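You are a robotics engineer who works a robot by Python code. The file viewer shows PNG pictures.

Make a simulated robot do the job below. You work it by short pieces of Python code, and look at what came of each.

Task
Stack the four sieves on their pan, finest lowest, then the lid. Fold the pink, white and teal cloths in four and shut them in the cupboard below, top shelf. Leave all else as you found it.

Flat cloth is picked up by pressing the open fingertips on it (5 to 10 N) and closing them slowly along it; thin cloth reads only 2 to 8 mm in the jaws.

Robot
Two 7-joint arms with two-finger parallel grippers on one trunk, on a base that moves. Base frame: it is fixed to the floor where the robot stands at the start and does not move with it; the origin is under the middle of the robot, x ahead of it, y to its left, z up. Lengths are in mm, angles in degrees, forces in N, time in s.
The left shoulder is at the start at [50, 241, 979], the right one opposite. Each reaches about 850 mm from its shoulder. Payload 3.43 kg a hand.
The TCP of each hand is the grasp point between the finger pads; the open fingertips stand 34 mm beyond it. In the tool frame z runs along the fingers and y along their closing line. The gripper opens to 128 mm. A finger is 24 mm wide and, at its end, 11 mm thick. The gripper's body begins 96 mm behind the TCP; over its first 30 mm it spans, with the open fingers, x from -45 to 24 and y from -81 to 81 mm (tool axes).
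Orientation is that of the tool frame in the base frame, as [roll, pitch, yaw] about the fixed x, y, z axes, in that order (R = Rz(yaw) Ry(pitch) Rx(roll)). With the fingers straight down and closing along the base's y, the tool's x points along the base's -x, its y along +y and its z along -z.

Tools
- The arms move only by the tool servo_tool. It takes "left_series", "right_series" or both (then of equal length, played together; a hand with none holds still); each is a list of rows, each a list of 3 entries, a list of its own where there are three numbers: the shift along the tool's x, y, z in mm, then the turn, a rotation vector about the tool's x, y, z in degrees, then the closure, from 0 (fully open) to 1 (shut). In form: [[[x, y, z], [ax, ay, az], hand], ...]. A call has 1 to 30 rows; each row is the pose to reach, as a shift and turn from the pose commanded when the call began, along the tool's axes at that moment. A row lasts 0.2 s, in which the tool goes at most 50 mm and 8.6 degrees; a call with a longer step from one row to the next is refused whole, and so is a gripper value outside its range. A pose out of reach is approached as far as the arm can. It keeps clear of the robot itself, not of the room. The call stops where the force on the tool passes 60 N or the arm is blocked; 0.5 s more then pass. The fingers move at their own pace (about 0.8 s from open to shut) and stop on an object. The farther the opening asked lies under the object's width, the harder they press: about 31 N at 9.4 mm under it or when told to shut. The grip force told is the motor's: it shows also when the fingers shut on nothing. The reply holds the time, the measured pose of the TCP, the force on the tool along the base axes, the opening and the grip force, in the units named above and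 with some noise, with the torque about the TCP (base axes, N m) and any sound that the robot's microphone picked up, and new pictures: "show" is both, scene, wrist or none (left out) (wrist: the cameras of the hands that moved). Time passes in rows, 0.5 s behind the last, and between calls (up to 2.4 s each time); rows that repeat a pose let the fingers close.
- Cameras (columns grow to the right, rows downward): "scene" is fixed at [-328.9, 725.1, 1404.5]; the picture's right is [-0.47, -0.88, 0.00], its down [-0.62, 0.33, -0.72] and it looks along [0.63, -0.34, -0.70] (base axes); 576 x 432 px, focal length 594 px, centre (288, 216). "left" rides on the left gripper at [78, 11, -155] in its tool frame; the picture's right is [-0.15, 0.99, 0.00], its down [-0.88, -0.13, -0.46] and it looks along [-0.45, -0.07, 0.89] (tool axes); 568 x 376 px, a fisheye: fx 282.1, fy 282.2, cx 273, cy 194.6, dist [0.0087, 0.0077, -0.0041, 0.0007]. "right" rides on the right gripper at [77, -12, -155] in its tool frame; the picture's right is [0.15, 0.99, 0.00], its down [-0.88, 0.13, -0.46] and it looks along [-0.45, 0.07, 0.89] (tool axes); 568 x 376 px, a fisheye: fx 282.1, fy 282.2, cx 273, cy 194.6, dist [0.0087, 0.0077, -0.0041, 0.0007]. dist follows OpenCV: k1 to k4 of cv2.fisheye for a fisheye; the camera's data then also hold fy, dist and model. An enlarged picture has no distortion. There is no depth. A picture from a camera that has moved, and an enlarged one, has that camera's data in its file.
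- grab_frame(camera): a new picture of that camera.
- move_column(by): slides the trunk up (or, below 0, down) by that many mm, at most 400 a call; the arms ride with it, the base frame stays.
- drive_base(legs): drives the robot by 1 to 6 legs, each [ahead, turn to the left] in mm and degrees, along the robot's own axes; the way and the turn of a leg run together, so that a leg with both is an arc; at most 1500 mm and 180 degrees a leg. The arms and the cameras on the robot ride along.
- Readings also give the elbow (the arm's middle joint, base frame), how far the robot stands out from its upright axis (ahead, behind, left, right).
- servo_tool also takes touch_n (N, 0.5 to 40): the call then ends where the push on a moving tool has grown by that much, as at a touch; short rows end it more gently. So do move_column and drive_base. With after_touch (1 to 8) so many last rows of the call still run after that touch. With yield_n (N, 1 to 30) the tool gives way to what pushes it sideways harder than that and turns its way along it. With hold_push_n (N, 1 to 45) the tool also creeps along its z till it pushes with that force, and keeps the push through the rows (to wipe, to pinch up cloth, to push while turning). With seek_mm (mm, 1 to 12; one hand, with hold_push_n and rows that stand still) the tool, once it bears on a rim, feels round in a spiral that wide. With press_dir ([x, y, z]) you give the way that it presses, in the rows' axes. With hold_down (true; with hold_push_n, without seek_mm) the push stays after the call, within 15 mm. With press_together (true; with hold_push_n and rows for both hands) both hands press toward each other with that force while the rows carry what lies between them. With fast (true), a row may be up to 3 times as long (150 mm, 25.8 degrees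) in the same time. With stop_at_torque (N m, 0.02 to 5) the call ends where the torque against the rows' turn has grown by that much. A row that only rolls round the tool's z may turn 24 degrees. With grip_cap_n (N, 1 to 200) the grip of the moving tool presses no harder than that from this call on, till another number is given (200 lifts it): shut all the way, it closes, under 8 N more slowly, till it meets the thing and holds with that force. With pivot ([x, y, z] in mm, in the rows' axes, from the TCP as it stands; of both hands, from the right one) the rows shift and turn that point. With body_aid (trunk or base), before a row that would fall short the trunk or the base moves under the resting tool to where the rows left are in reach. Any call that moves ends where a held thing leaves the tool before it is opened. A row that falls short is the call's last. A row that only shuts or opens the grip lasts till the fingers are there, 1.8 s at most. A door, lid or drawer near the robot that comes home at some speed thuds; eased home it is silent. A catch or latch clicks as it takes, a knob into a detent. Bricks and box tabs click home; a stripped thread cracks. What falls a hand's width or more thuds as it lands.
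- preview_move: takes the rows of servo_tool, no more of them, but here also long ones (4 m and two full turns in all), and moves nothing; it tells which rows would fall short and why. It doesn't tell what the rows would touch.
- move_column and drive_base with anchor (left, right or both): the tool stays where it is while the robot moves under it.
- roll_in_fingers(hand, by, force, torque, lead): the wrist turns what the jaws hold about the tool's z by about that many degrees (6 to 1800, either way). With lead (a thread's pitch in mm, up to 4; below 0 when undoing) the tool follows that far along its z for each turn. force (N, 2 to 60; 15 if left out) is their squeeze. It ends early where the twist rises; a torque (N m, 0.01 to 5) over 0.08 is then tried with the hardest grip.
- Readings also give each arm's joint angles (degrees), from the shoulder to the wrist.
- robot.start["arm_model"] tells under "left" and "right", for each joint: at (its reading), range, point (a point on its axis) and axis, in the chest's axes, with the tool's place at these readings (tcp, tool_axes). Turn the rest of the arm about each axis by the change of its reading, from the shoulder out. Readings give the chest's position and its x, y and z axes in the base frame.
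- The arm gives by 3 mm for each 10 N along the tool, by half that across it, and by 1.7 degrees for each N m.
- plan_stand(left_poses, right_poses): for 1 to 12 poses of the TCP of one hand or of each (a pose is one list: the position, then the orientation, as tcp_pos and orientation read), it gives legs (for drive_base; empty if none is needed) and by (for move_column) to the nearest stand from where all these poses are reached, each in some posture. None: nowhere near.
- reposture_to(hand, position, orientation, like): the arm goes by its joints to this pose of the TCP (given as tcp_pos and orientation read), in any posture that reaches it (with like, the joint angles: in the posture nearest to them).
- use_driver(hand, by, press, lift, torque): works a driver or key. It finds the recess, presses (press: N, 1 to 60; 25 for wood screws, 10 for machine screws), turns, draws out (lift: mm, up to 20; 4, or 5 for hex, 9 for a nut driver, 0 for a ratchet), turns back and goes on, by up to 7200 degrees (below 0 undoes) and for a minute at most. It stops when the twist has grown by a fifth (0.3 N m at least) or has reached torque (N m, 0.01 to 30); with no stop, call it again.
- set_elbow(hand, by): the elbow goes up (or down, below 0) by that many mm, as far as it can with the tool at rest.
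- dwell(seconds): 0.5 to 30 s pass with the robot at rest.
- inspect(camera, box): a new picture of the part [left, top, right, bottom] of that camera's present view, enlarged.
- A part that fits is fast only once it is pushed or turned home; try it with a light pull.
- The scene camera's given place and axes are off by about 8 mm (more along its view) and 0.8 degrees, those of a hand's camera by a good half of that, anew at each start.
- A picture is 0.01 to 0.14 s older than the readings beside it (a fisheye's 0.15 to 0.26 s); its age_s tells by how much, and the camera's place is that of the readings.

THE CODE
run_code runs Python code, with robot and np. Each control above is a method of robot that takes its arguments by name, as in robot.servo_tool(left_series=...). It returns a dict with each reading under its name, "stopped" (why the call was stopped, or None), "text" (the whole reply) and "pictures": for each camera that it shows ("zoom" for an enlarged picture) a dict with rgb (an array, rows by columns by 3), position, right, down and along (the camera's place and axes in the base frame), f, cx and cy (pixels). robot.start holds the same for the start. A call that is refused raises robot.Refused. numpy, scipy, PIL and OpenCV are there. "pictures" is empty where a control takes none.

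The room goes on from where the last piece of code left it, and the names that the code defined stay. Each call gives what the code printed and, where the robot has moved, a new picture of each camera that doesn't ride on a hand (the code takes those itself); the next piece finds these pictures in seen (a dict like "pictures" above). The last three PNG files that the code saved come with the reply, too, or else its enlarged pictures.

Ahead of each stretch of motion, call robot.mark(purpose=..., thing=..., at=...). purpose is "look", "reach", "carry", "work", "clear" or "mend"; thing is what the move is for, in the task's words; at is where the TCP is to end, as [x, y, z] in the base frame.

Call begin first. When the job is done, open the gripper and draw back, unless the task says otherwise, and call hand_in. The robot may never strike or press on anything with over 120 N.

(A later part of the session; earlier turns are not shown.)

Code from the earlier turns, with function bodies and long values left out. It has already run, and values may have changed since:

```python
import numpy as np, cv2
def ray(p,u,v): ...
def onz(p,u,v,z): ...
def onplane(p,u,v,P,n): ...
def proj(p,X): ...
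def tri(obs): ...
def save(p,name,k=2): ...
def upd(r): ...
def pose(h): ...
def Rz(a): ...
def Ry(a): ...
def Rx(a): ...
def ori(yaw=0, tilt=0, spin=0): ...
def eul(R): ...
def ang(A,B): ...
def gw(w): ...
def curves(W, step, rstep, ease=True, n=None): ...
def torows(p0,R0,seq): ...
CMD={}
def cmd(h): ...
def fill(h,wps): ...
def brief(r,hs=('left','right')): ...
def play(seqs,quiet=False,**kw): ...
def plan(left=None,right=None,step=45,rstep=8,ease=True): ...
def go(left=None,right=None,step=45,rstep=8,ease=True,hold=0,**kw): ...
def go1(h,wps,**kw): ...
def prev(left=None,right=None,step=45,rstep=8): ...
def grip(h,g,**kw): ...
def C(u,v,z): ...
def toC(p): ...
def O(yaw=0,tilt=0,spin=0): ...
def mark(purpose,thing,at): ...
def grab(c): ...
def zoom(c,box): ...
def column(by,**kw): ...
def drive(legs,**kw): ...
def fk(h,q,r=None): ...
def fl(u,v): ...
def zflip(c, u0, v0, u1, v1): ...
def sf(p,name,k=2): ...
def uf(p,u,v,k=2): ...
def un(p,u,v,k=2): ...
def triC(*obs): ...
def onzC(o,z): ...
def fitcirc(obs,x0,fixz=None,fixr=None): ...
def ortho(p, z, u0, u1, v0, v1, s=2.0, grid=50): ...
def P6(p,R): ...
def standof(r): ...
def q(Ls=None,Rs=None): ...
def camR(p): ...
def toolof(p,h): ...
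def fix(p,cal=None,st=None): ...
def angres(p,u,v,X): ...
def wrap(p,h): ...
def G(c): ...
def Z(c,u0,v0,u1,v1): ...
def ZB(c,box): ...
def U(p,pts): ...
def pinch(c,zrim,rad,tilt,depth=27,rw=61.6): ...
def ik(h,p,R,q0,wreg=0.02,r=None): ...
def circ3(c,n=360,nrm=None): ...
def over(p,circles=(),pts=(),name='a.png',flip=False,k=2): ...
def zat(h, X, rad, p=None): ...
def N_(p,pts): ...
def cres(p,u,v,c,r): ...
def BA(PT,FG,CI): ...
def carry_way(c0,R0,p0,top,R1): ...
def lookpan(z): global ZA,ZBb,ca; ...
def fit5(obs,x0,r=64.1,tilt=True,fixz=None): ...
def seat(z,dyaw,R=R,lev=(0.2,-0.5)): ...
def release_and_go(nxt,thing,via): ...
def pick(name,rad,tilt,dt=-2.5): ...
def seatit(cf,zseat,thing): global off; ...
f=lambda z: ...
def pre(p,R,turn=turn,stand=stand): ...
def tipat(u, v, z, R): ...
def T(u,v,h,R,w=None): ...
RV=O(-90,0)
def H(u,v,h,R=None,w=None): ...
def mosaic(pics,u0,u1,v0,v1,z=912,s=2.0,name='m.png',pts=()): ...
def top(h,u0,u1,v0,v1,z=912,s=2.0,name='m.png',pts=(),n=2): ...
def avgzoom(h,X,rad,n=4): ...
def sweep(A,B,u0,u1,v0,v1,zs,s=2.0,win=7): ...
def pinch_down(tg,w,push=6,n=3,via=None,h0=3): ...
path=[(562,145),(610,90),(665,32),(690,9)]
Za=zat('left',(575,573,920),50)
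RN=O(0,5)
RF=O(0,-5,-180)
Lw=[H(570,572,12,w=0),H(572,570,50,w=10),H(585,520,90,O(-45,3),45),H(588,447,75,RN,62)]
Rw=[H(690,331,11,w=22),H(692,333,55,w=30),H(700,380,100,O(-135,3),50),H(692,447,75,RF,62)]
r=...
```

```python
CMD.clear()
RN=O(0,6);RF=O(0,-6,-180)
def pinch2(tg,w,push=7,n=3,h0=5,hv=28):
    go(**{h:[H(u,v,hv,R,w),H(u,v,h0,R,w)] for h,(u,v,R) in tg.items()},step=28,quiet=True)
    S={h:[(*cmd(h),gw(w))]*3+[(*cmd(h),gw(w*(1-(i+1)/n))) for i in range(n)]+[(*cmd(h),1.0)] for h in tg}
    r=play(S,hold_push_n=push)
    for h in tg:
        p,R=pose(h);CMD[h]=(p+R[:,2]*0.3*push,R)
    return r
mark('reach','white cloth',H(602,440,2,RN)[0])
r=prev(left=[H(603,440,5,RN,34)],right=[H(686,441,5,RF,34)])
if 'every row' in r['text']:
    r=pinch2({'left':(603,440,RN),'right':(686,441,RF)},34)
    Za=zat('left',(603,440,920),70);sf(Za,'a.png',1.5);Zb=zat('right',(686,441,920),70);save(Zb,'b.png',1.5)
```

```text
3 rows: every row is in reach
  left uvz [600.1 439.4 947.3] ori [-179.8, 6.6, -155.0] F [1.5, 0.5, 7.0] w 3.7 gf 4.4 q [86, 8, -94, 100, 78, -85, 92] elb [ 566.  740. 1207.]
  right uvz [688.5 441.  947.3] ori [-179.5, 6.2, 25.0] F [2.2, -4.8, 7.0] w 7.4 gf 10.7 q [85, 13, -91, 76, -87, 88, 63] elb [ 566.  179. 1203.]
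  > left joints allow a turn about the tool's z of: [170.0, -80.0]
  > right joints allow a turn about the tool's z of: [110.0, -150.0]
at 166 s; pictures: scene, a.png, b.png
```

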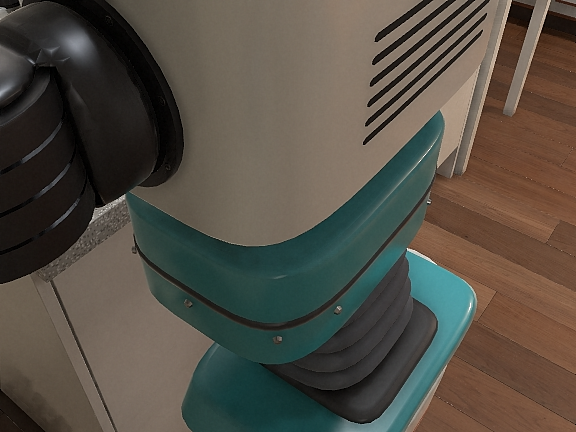

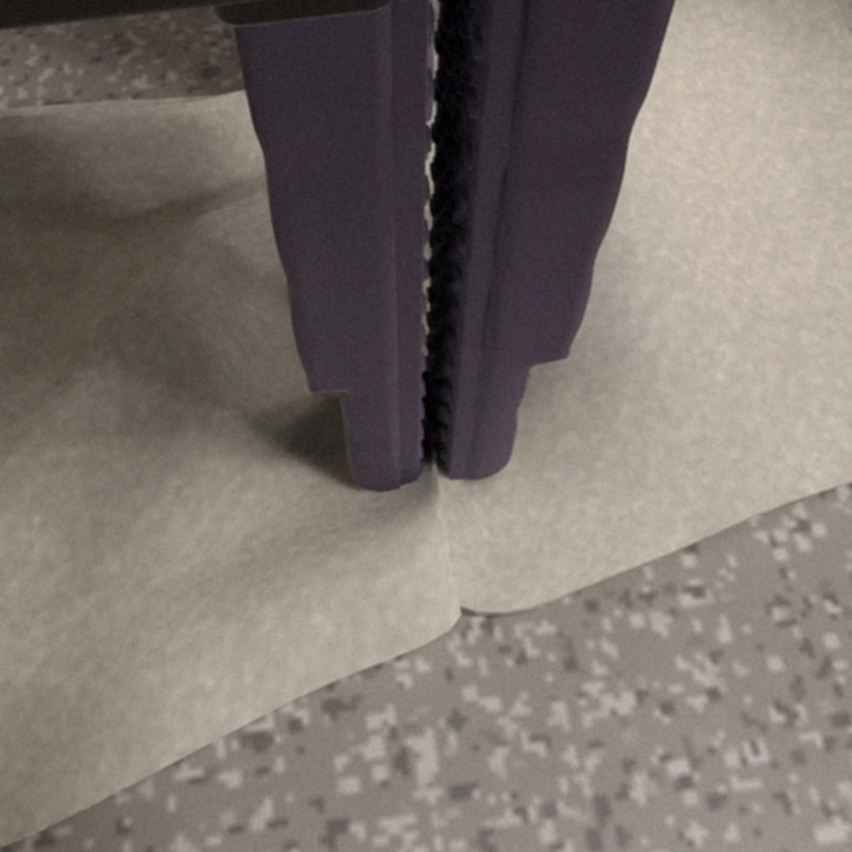

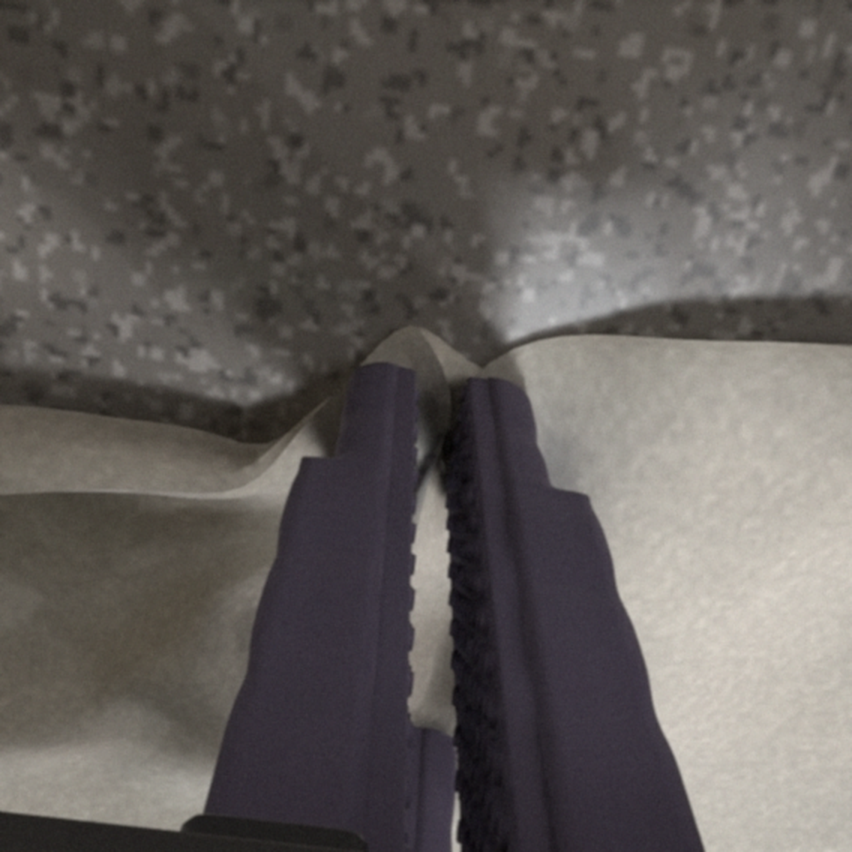

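```python
mark('work','white cloth',H(603,440,150,RN)[0])
r=go(left=[H(602,440,150,RN,0)],right=[H(688,441,150,RF,0)],step=25)
Za=zat('left',(603,440,1000),110);sf(Za,'a.png',2);Zb=zat('right',(686,441,1000),110);save(Zb,'b.png',2)
```

```text
left uvz [ 599.4  439.9 1091.5] ori [179.9, 5.8, -155.0] F [2.4, 0.1, -2.3] w 1.9 gf 30.6 q [99, 7, -81, 98, 94, -98, 90] elb [ 562.  737. 1280.]
  right uvz [ 692.  442. 1094.] ori [-180.0, 6.0, 25.0] F [3.2, -2.7, 0.5] w 1.9 gf 30.7 q [98, 11, -84, 73, -78, 102, 64] elb [ 564.  188. 1276.]
  > left joints allow a turn about the tool's z of: [260.0, -80.0]
  > right joints allow a turn about the tool's z of: [110.0, -150.0]
at 169 s; pictures: scene, a.png, b.png
```

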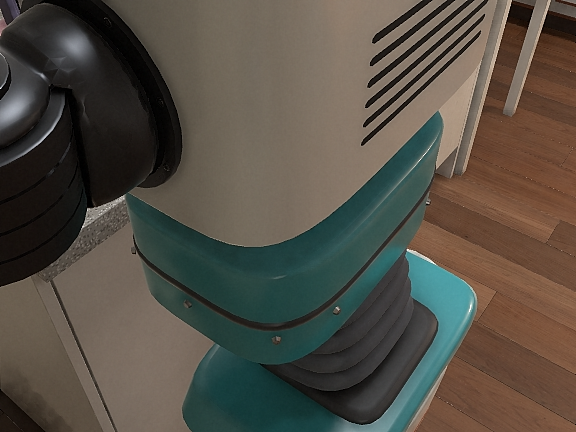

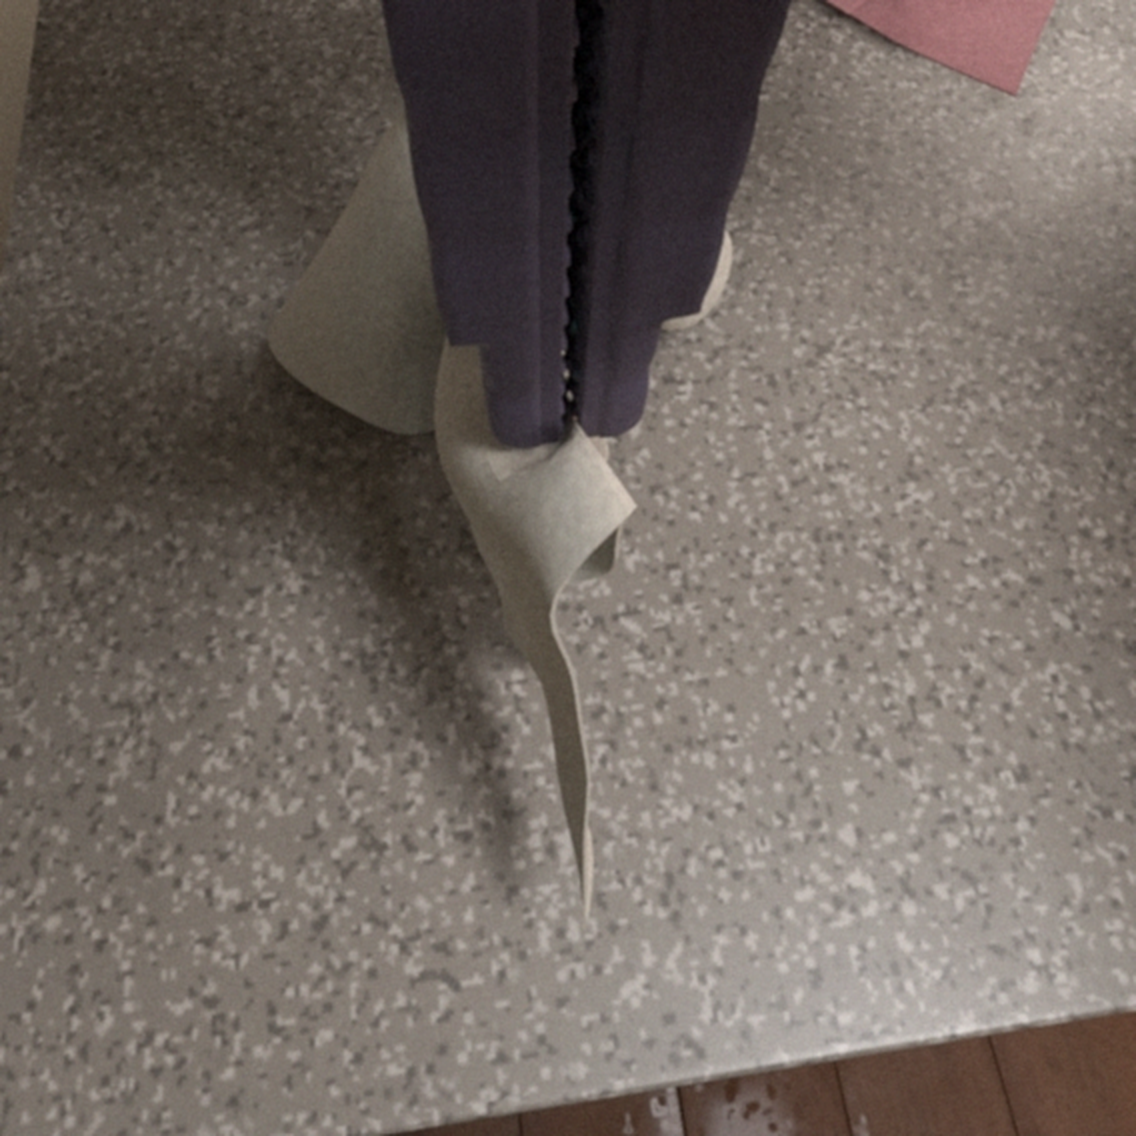

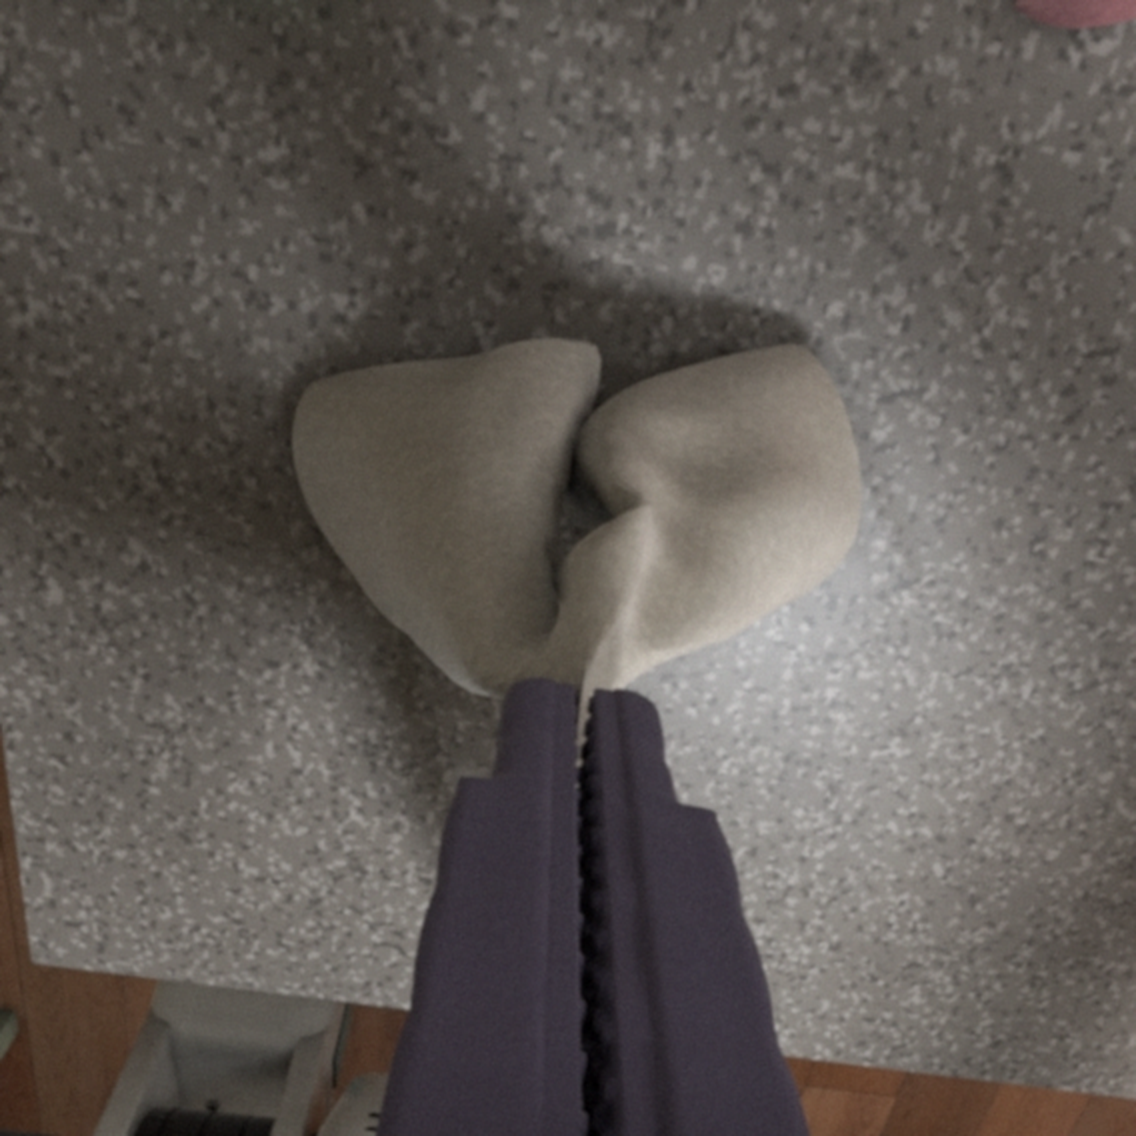

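```python
YW=65
def ET(yaw): return np.array([np.cos(np.radians(yaw)),np.sin(np.radians(yaw))])
Pl=np.array([650,490])
q=Pl-150*ET(YW)
Lw=[H(602,442,155,RN,0),H(605,450,165,O(10,3),0),H(625,475,172,O(40,0),0),H(*Pl,175,O(YW,0),0)]
Rw=[H(700,440,160,RF,40),H(725,385,190,O(10,0,-180),45),H(670,325,165,O(45,20,-180),45),H(*q,120,O(YW,45,-180),45)]
r=prev(left=Lw,right=Rw)
```

```text
13 rows: every row is in reach
at 169 s; pictures: scene
```

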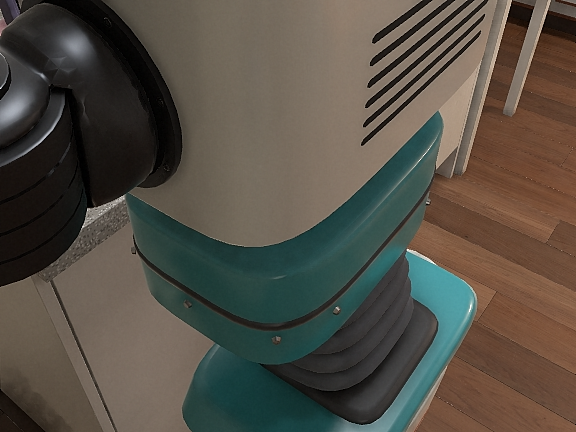

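```python
mark('mend','white cloth',Rw[-1][0])
play({'right':[H(689,441,151,RF,30)]},quiet=True)
r=go(left=Lw,right=Rw,step=32,rstep=7)
Za=zat('left',(640,470,980),120);sf(Za,'a.png',2);Zb=zat('right',(640,470,980),130);save(Zb,'b.png',2)
```

```text
left uvz [ 651.1  489.5 1115.8] ori [179.5, 0.1, -90.2] F [-0.7, -1.0, -4.8] w 1.9 gf 30.9 q [101, 13, -82, 86, 101, -100, 139] elb [ 555.  767. 1293.]
  right uvz [ 577.   332.7 1054.6] ori [179.8, -44.7, 90.1] F [0.8, -3.2, 1.8] w 45.0 gf 0.0 q [75, 78, -76, 139, -88, 47, -5] elb [ 344.  -70. 1212.]
  > left joints allow a turn about the tool's z of: [310.0, -30.0]
  > right joints allow a turn about the tool's z of: [170.0, -160.0]
at 174 s; pictures: scene, a.png, b.png
```

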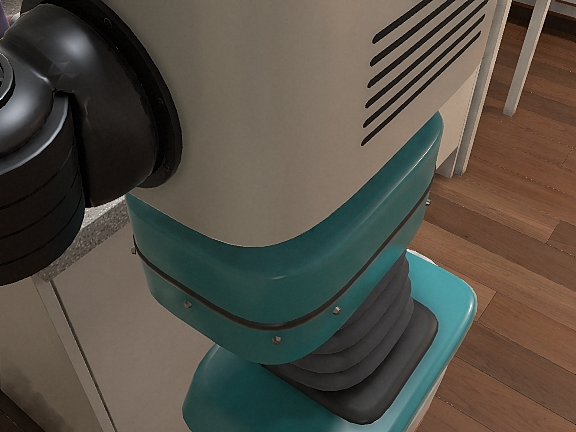

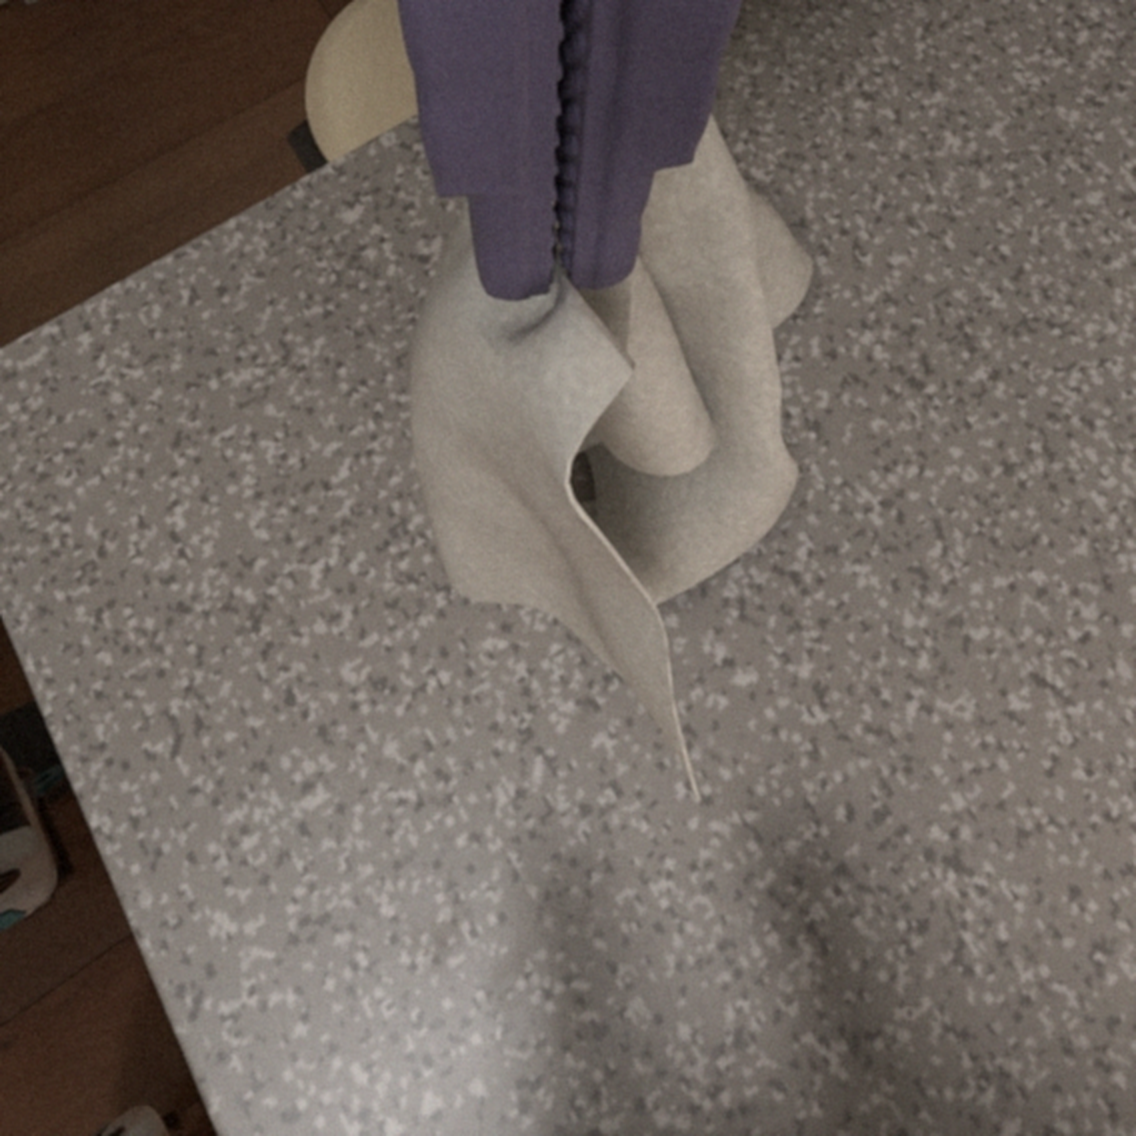

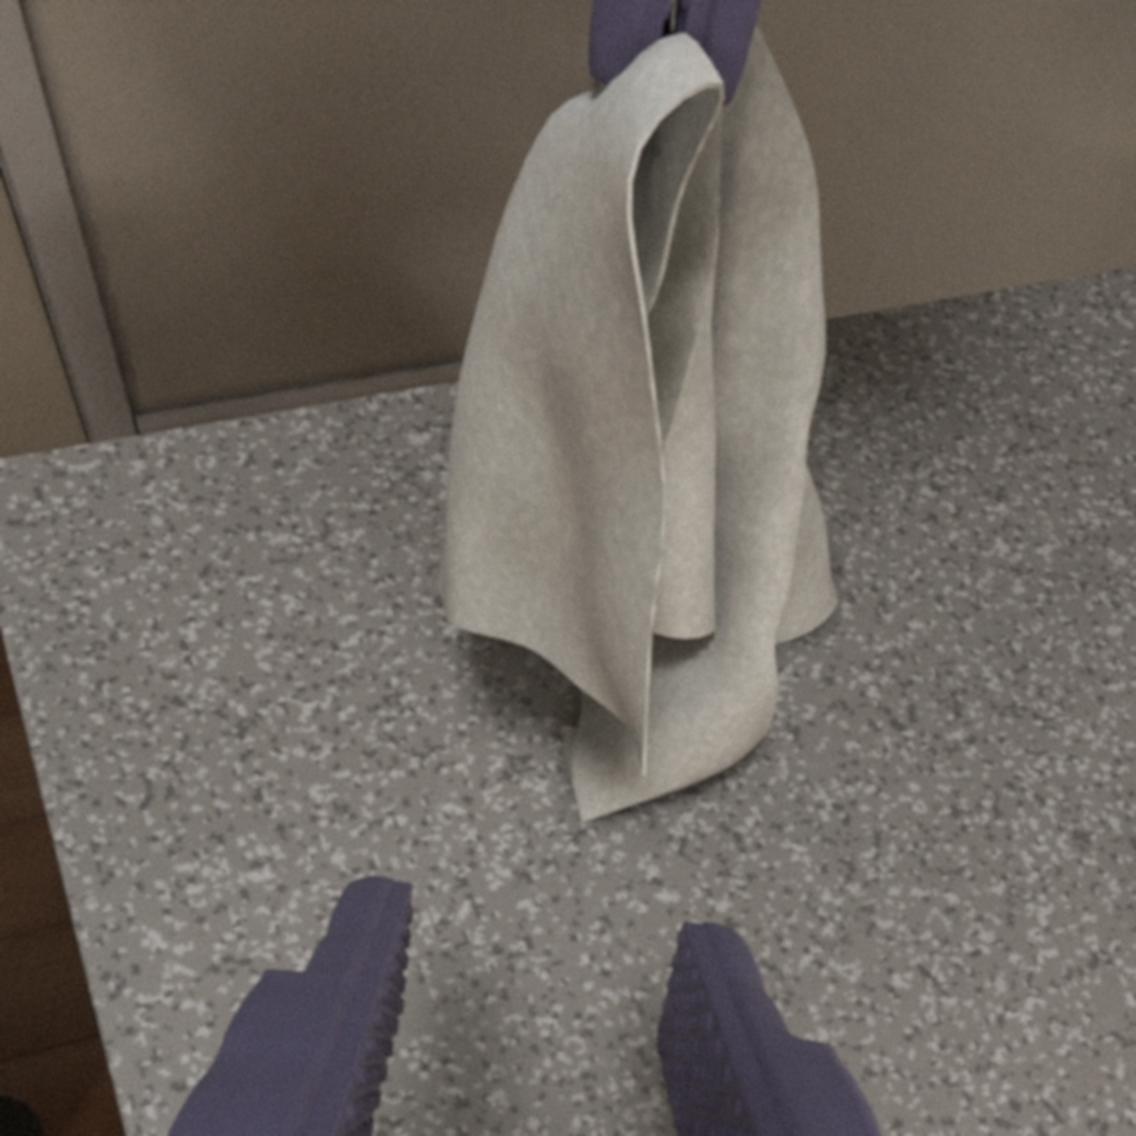

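```python
cn,e=triC(uf(Za,697,800),un(Zb,645,773));print(cn,e)
print('on table',onzC(un(Zb,582,823),912))
print('flap tip',triC(uf(Za,634,366),un(Zb,722,85)))
print('edge',triC(uf(Za,568,487),un(Zb,630,190)),triC(uf(Za,660,615),un(Zb,663,470)))
print('side',triC(uf(Za,462,597),un(Zb,456,628)),triC(uf(Za,535,604),un(Zb,525,648)))
```

```text
[ 627.5  398.3 1007.2] [2.7, 2.7]
on table [644.6 436.6 912. ]
flap tip (array([ 645.8,  458.2, 1096.9]), [0.8, 0.8])
edge (array([ 628.7,  450.1, 1089.6]), [1.1, 1.1]) (array([ 633.9,  428.9, 1055.5]), [1.1, 1.1])
side (array([607.8, 458.5, 985.5]), [0.9, 0.9]) (array([621. , 447.8, 987.4]), [1.3, 1.3])
at 174 s; pictures: none, as the robot has not moved
```

```python
def TIP(u,v,z,R,w=None): return (C(u,v,z)-34*R[:,2],R,None if w is None else gw(w))
Rg=O(78,60,-180)
way=[TIP(618,375,1022,Rg,45),TIP(629,418,1004,Rg,45)]
r=prev(right=way)
if 'every row' in r['text']:
    mark('mend','white cloth',way[-1][0])
    go(right=way,step=22,quiet=True)
    Zb=zat('right',(629,415,1010),60);save(Zb,'a.png',1.2)
    r=grip('right',1.0)
    Za=zat('left',(630,420,1010),80);sf(Za,'b.png',1.2)
```

```text
5 rows: every row is in reach
  right uvz [ 623.4  389.7 1020.6] ori [179.6, -59.9, 103.2] F [-0.1, -2.7, 0.2] w 1.6 gf 31.6 q [67, 66, -81, 121, -66, 31, -45] elb [ 396.  -45. 1175.]
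  > right joints allow a turn about the tool's z of: [280.0, -130.0]
at 177 s; pictures: scene, a.png, b.png
```

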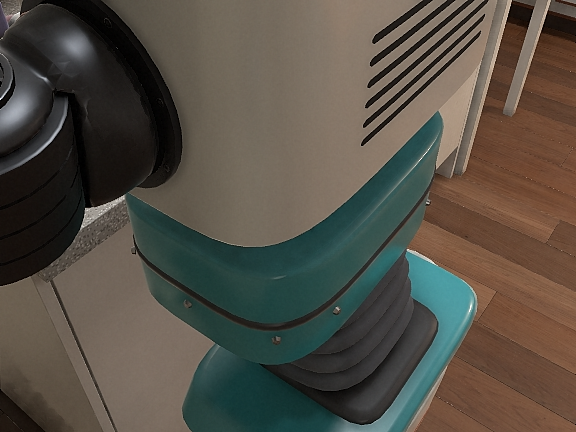

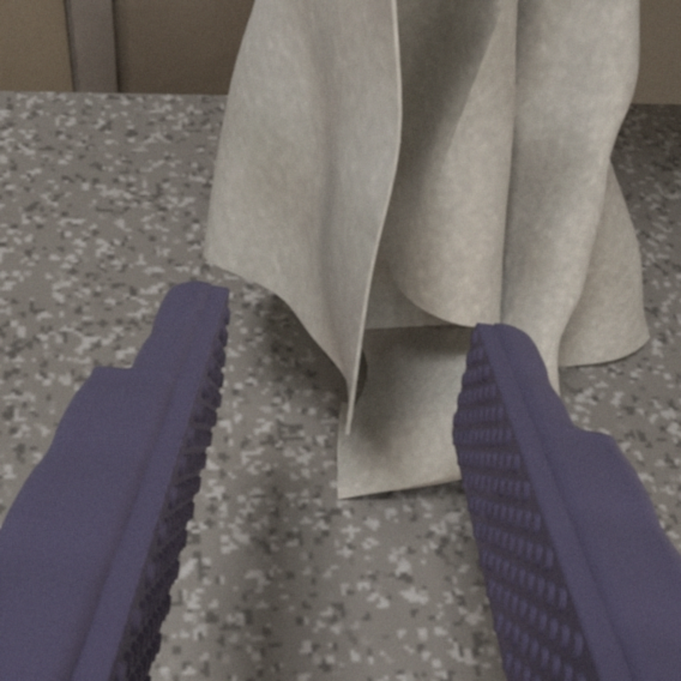

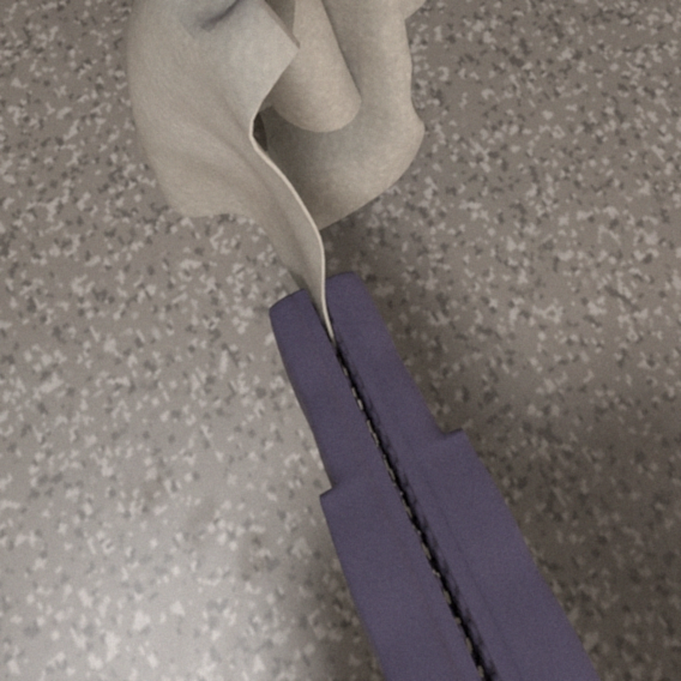

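```python
Lw=[H(652,500,190,O(YW,0),40),H(660,570,185,O(-100,22,180),50),H(650,600,130,O(-90,48,180),60)]
Rw=[H(630,415,125,O(78,58,-180),0),H(640,410,240,O(82,42,-180),0),H(650,410,340,O(85,25,-180),0)]
r=prev(left=Lw,right=Rw)
if 'every row' in r['text']:
    mark('mend','white cloth',Rw[-1][0])
    play({'left':[H(650,490,176,O(YW,0),30)]},quiet=True)
    r=go(left=Lw,right=Rw,step=32,rstep=7)
    Za=zat('left',(650,420,1030),150);save(Za,'a.png',2);Zb=zat('right',(650,420,1000),130);save(Zb,'b.png',2)
```

```text
9 rows: every row is in reach
  left uvz [ 651.3  625.5 1060.6] ori [179.6, -47.8, -64.9] F [-1.0, -1.4, -2.1] w 62.9 gf 0.0 q [71, 61, -67, 104, 120, -67, 124] elb [ 411.  977. 1183.]
  right uvz [ 648.4  396.9 1281.1] ori [179.6, -25.0, 109.8] F [1.8, -2.6, 0.3] w 1.6 gf 30.9 q [115, 34, -75, 87, -58, 94, -19] elb [ 502.   74. 1348.]
  > left joints allow a turn about the tool's z of: [300.0, -50.0]
  > right joints allow a turn about the tool's z of: [230.0, -160.0]
at 182 s; pictures: scene, a.png, b.png
```

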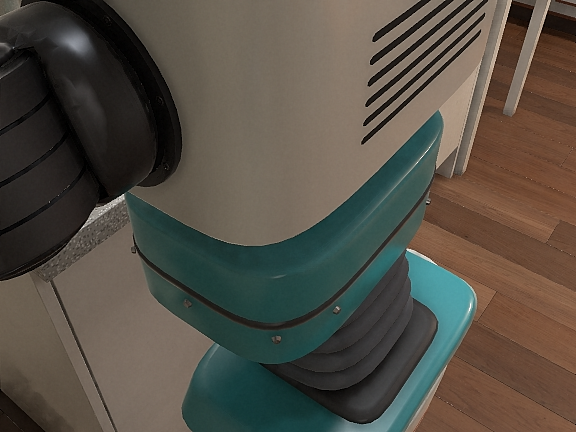

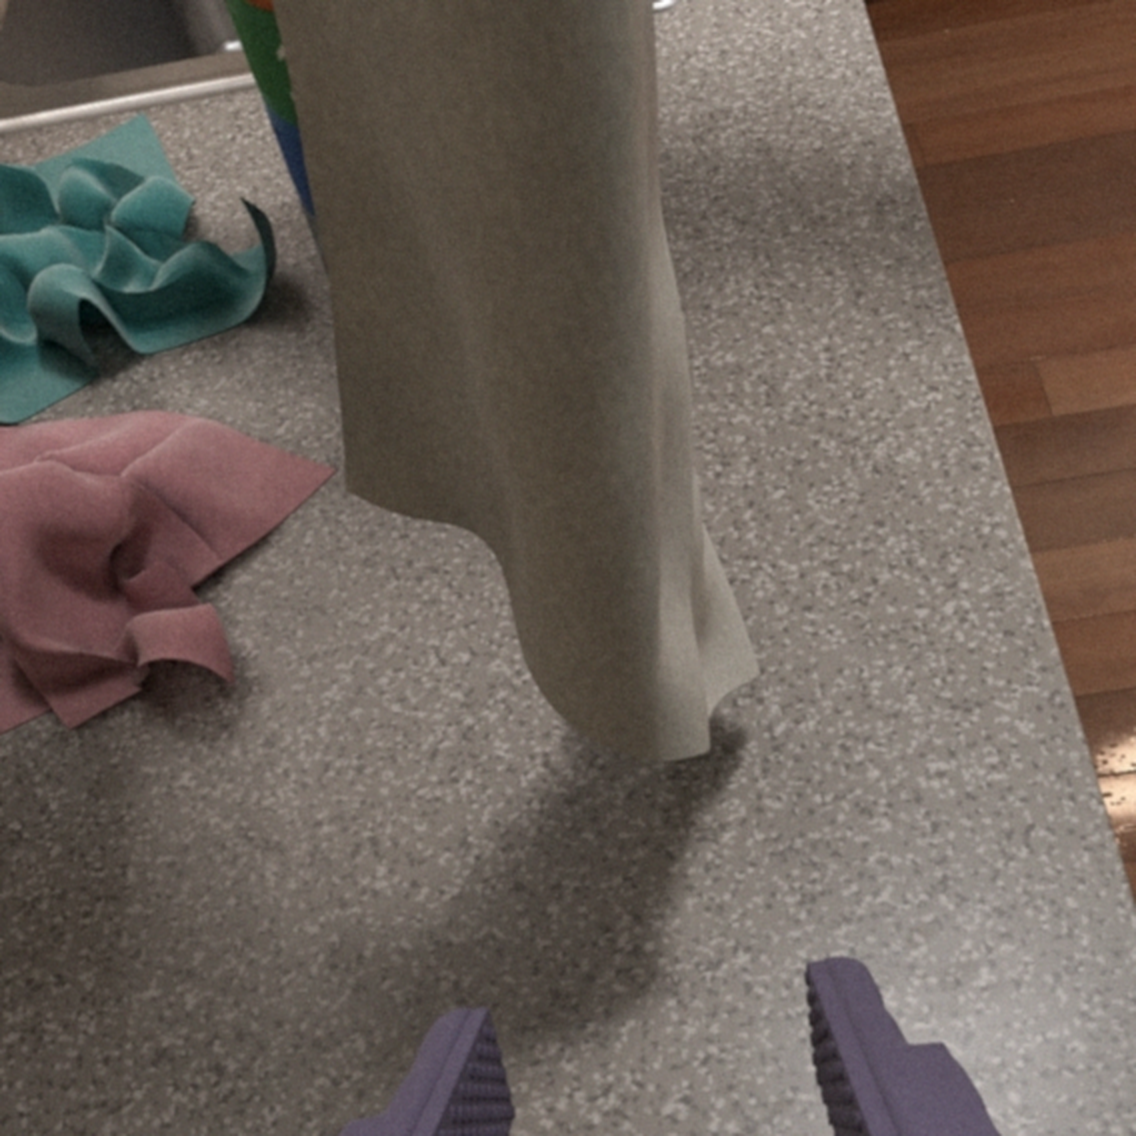

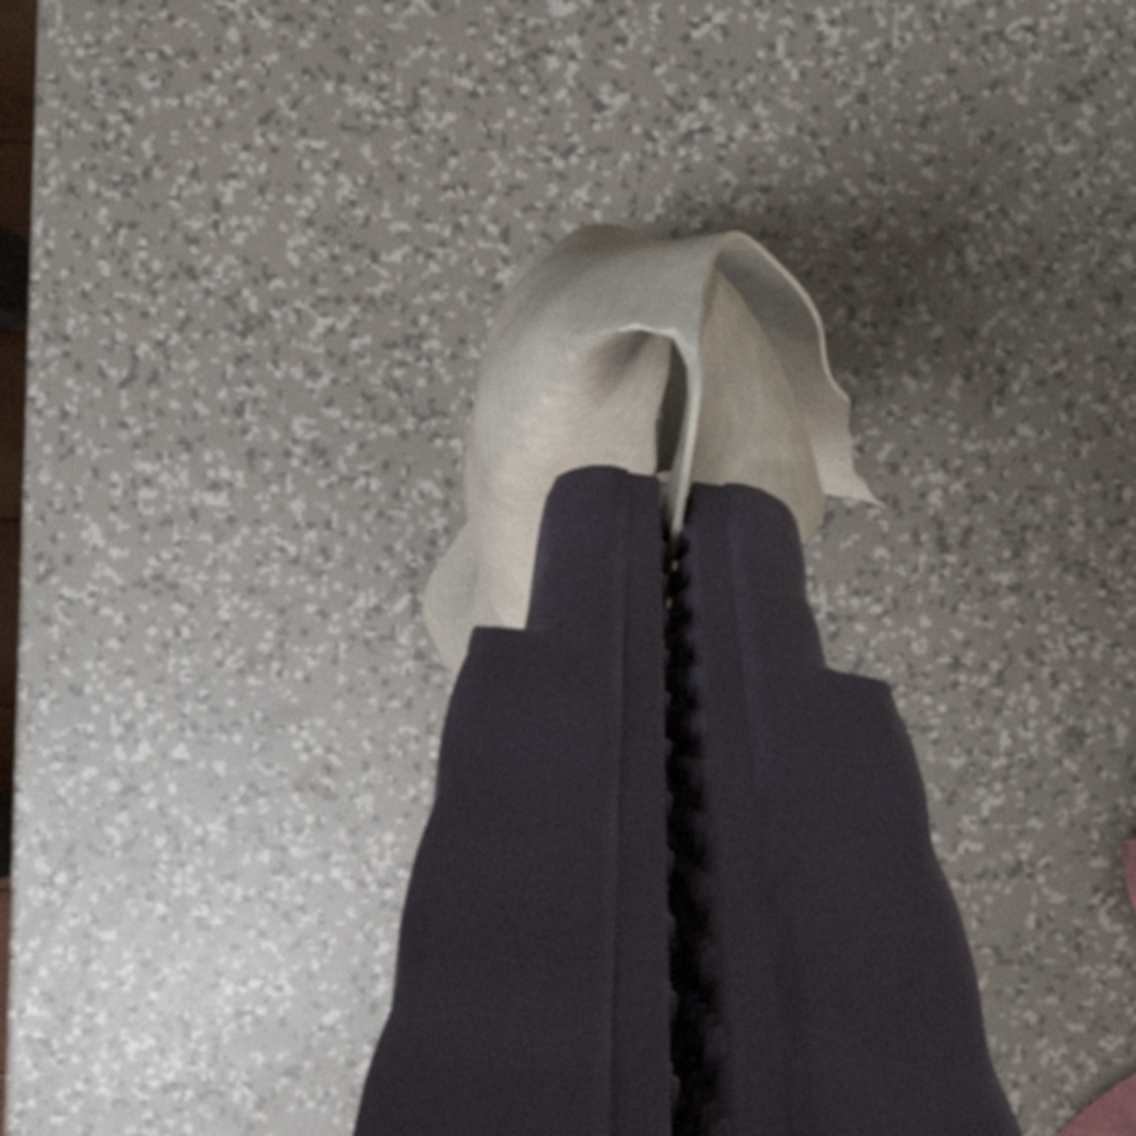

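```python
print(triC(un(Za,347,488),un(Zb,884,503)))
Rw=[H(640,405,345,O(85,18,-180+115),0)]
r=prev(right=Rw)
if 'every row' in r['text']:
    mark('mend','white cloth',Rw[-1][0])
    r=go(right=Rw,rstep=8)
    Za=zat('left',(650,440,1020),130);save(Za,'a.png',2);Zb=zat('right',(640,430,1000),130);save(Zb,'b.png',2)
```

```text
(array([ 712.7,  440.5, 1045.7]), [0.5, 0.5])
16 rows: every row is in reach
  right uvz [ 639.6  395.5 1287.6] ori [163.9, 7.8, -136.2] F [-1.5, -0.9, -0.3] w 1.6 gf 30.8 q [114, 28, -70, 84, -62, 104, -131] elb [ 515.  100. 1350.]
  > right joints allow a turn about the tool's z of: [340.0, -40.0]
at 187 s; pictures: scene, a.png, b.png
```

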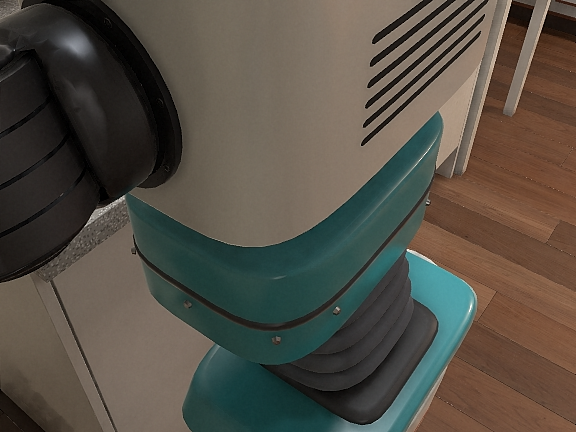

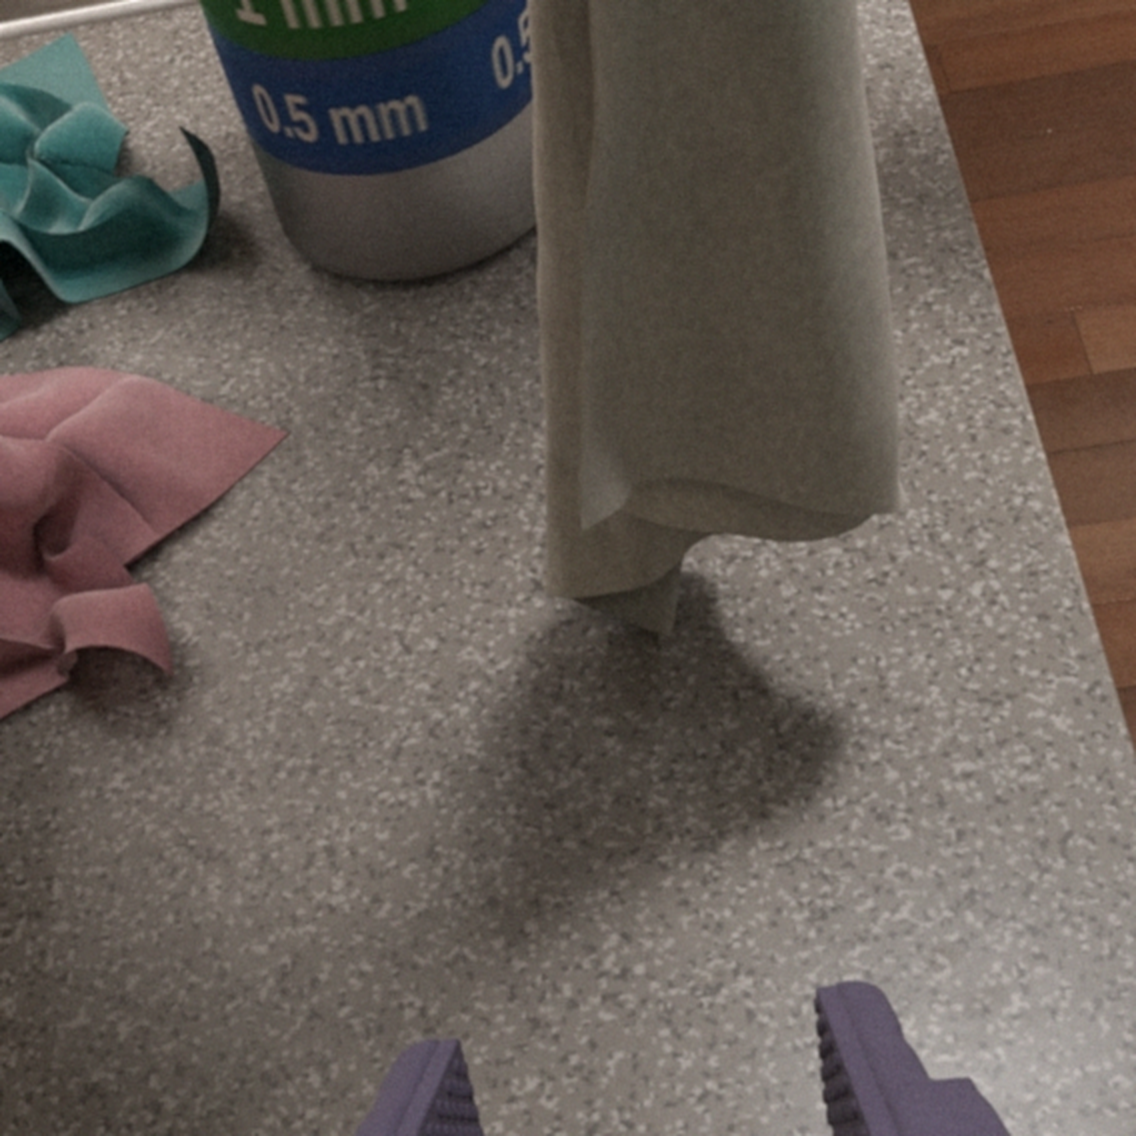

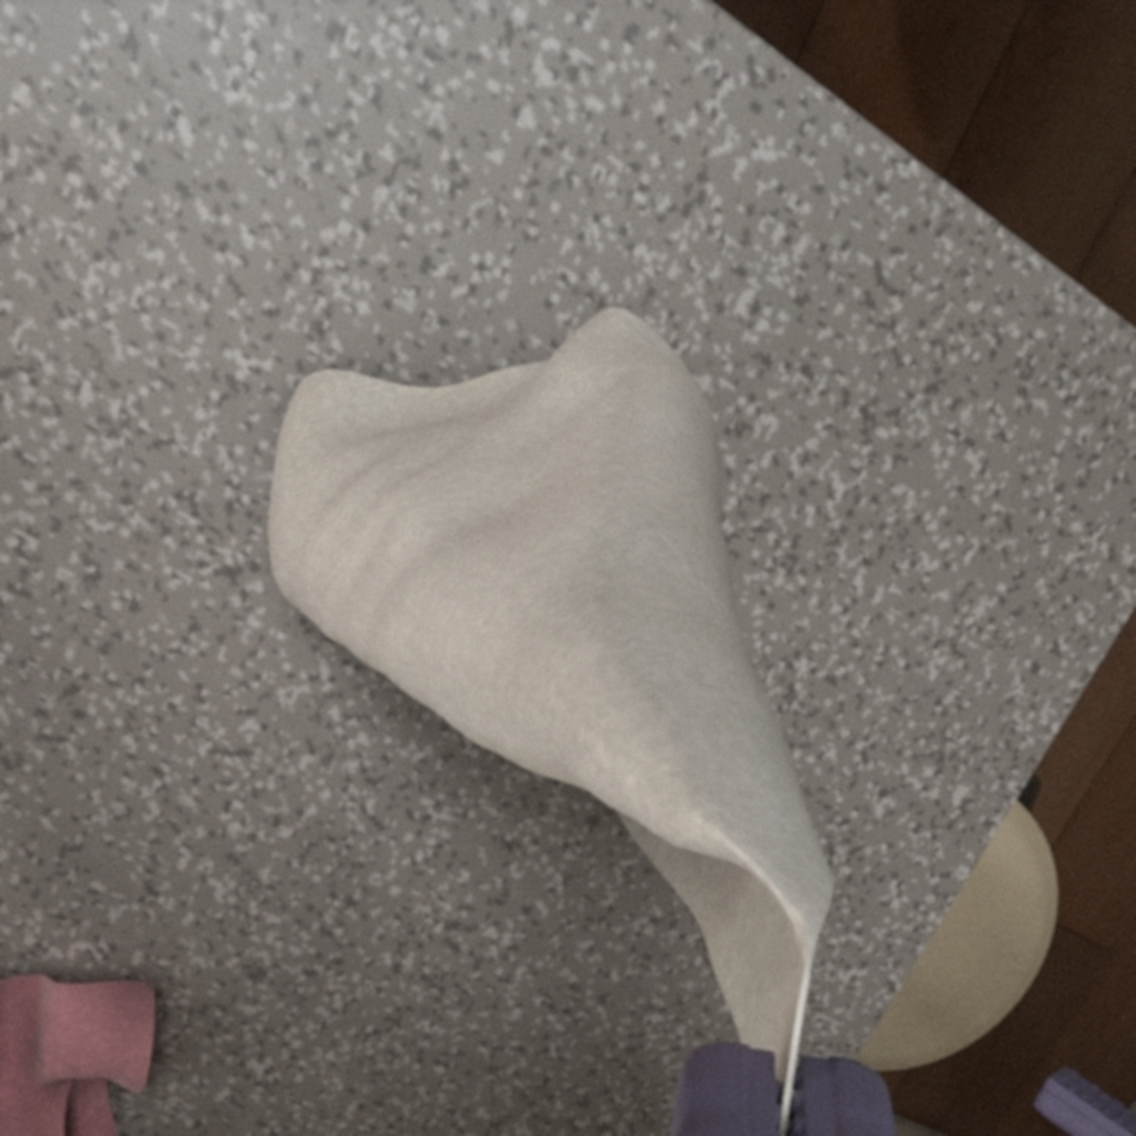

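```python
for z in (1030,1045,1060): print(z,onzC(un(Za,583,530),z))
c0=onzC(un(Za,583,530),1045);Za0=Za
Rg=O(-105,62,180)
way=[TIP(c0[0]+22,c0[1]+55,c0[2]+28,Rg,45)]
r=prev(left=way)
if 'every row' in r['text']:
    mark('mend','white cloth',way[-1][0])
    r=go(left=way,step=25)
    Za=zat('left',c0,70);over(Za,pts=[onzC(un(Za0,583,530),z) for z in (1030,1045,1060)])
```

```text
1030 [ 652.3  458.3 1030. ]
1045 [ 651.1  476.2 1045. ]
1060 [ 649.9  494.  1060. ]
4 rows: every row is in reach
  left uvz [ 681.4  560.3 1085.4] ori [179.2, -62.1, -79.4] F [-1.6, -1.3, -3.3] w 49.6 gf 0.0 q [69, 43, -64, 83, 132, -77, 107] elb [ 481.  915. 1154.]
  > left joints allow a turn about the tool's z of: [290.0, -70.0]
at 189 s; pictures: scene, a.png
```

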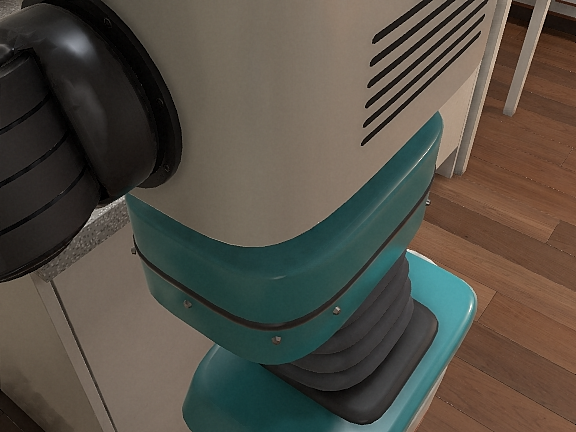

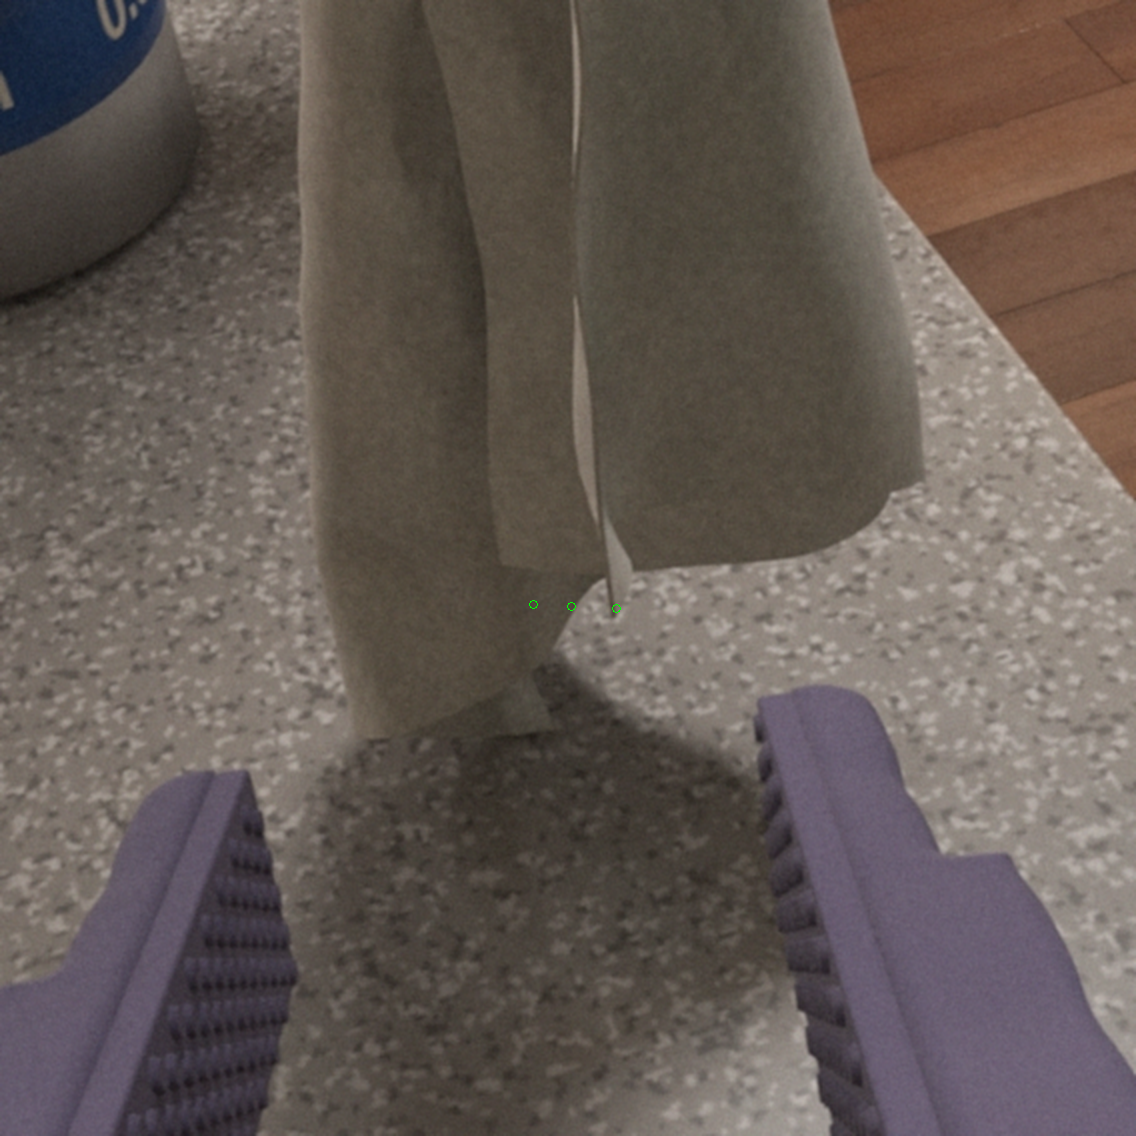

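```python
cn,e=triC(un(Za0,583,530),un(Za,614,617));print(cn,e)
f=toC(Rg[:,2]);xu=toC(Rg[:,0]);t=cn+24*f+8*xu;print(t)
way=[TIP(*t,Rg,36)]
mark('mend','white cloth',way[-1][0])
go(left=way,step=20,quiet=True)
Za=zat('left',cn,45);save(Za,'a.png',1.2)
r=grip('left',1.0)
Za=zat('left',cn,45);save(Za,'b.png',1.2)
```

```text
[ 650.1  493.7 1059.2] [0.5, 0.5]
[ 643.7  469.6 1055. ]
  left uvz [ 652.4  498.8 1067.2] ori [179.2, -62.0, -79.5] F [-2.3, -2.7, -3.1] w 0.0 gf 24.6 q [68, 40, -68, 91, 129, -67, 113] elb [ 488.  902. 1144.]
  > left joints allow a turn about the tool's z of: [290.0, -80.0]
at 191 s; pictures: scene, a.png, b.png
```

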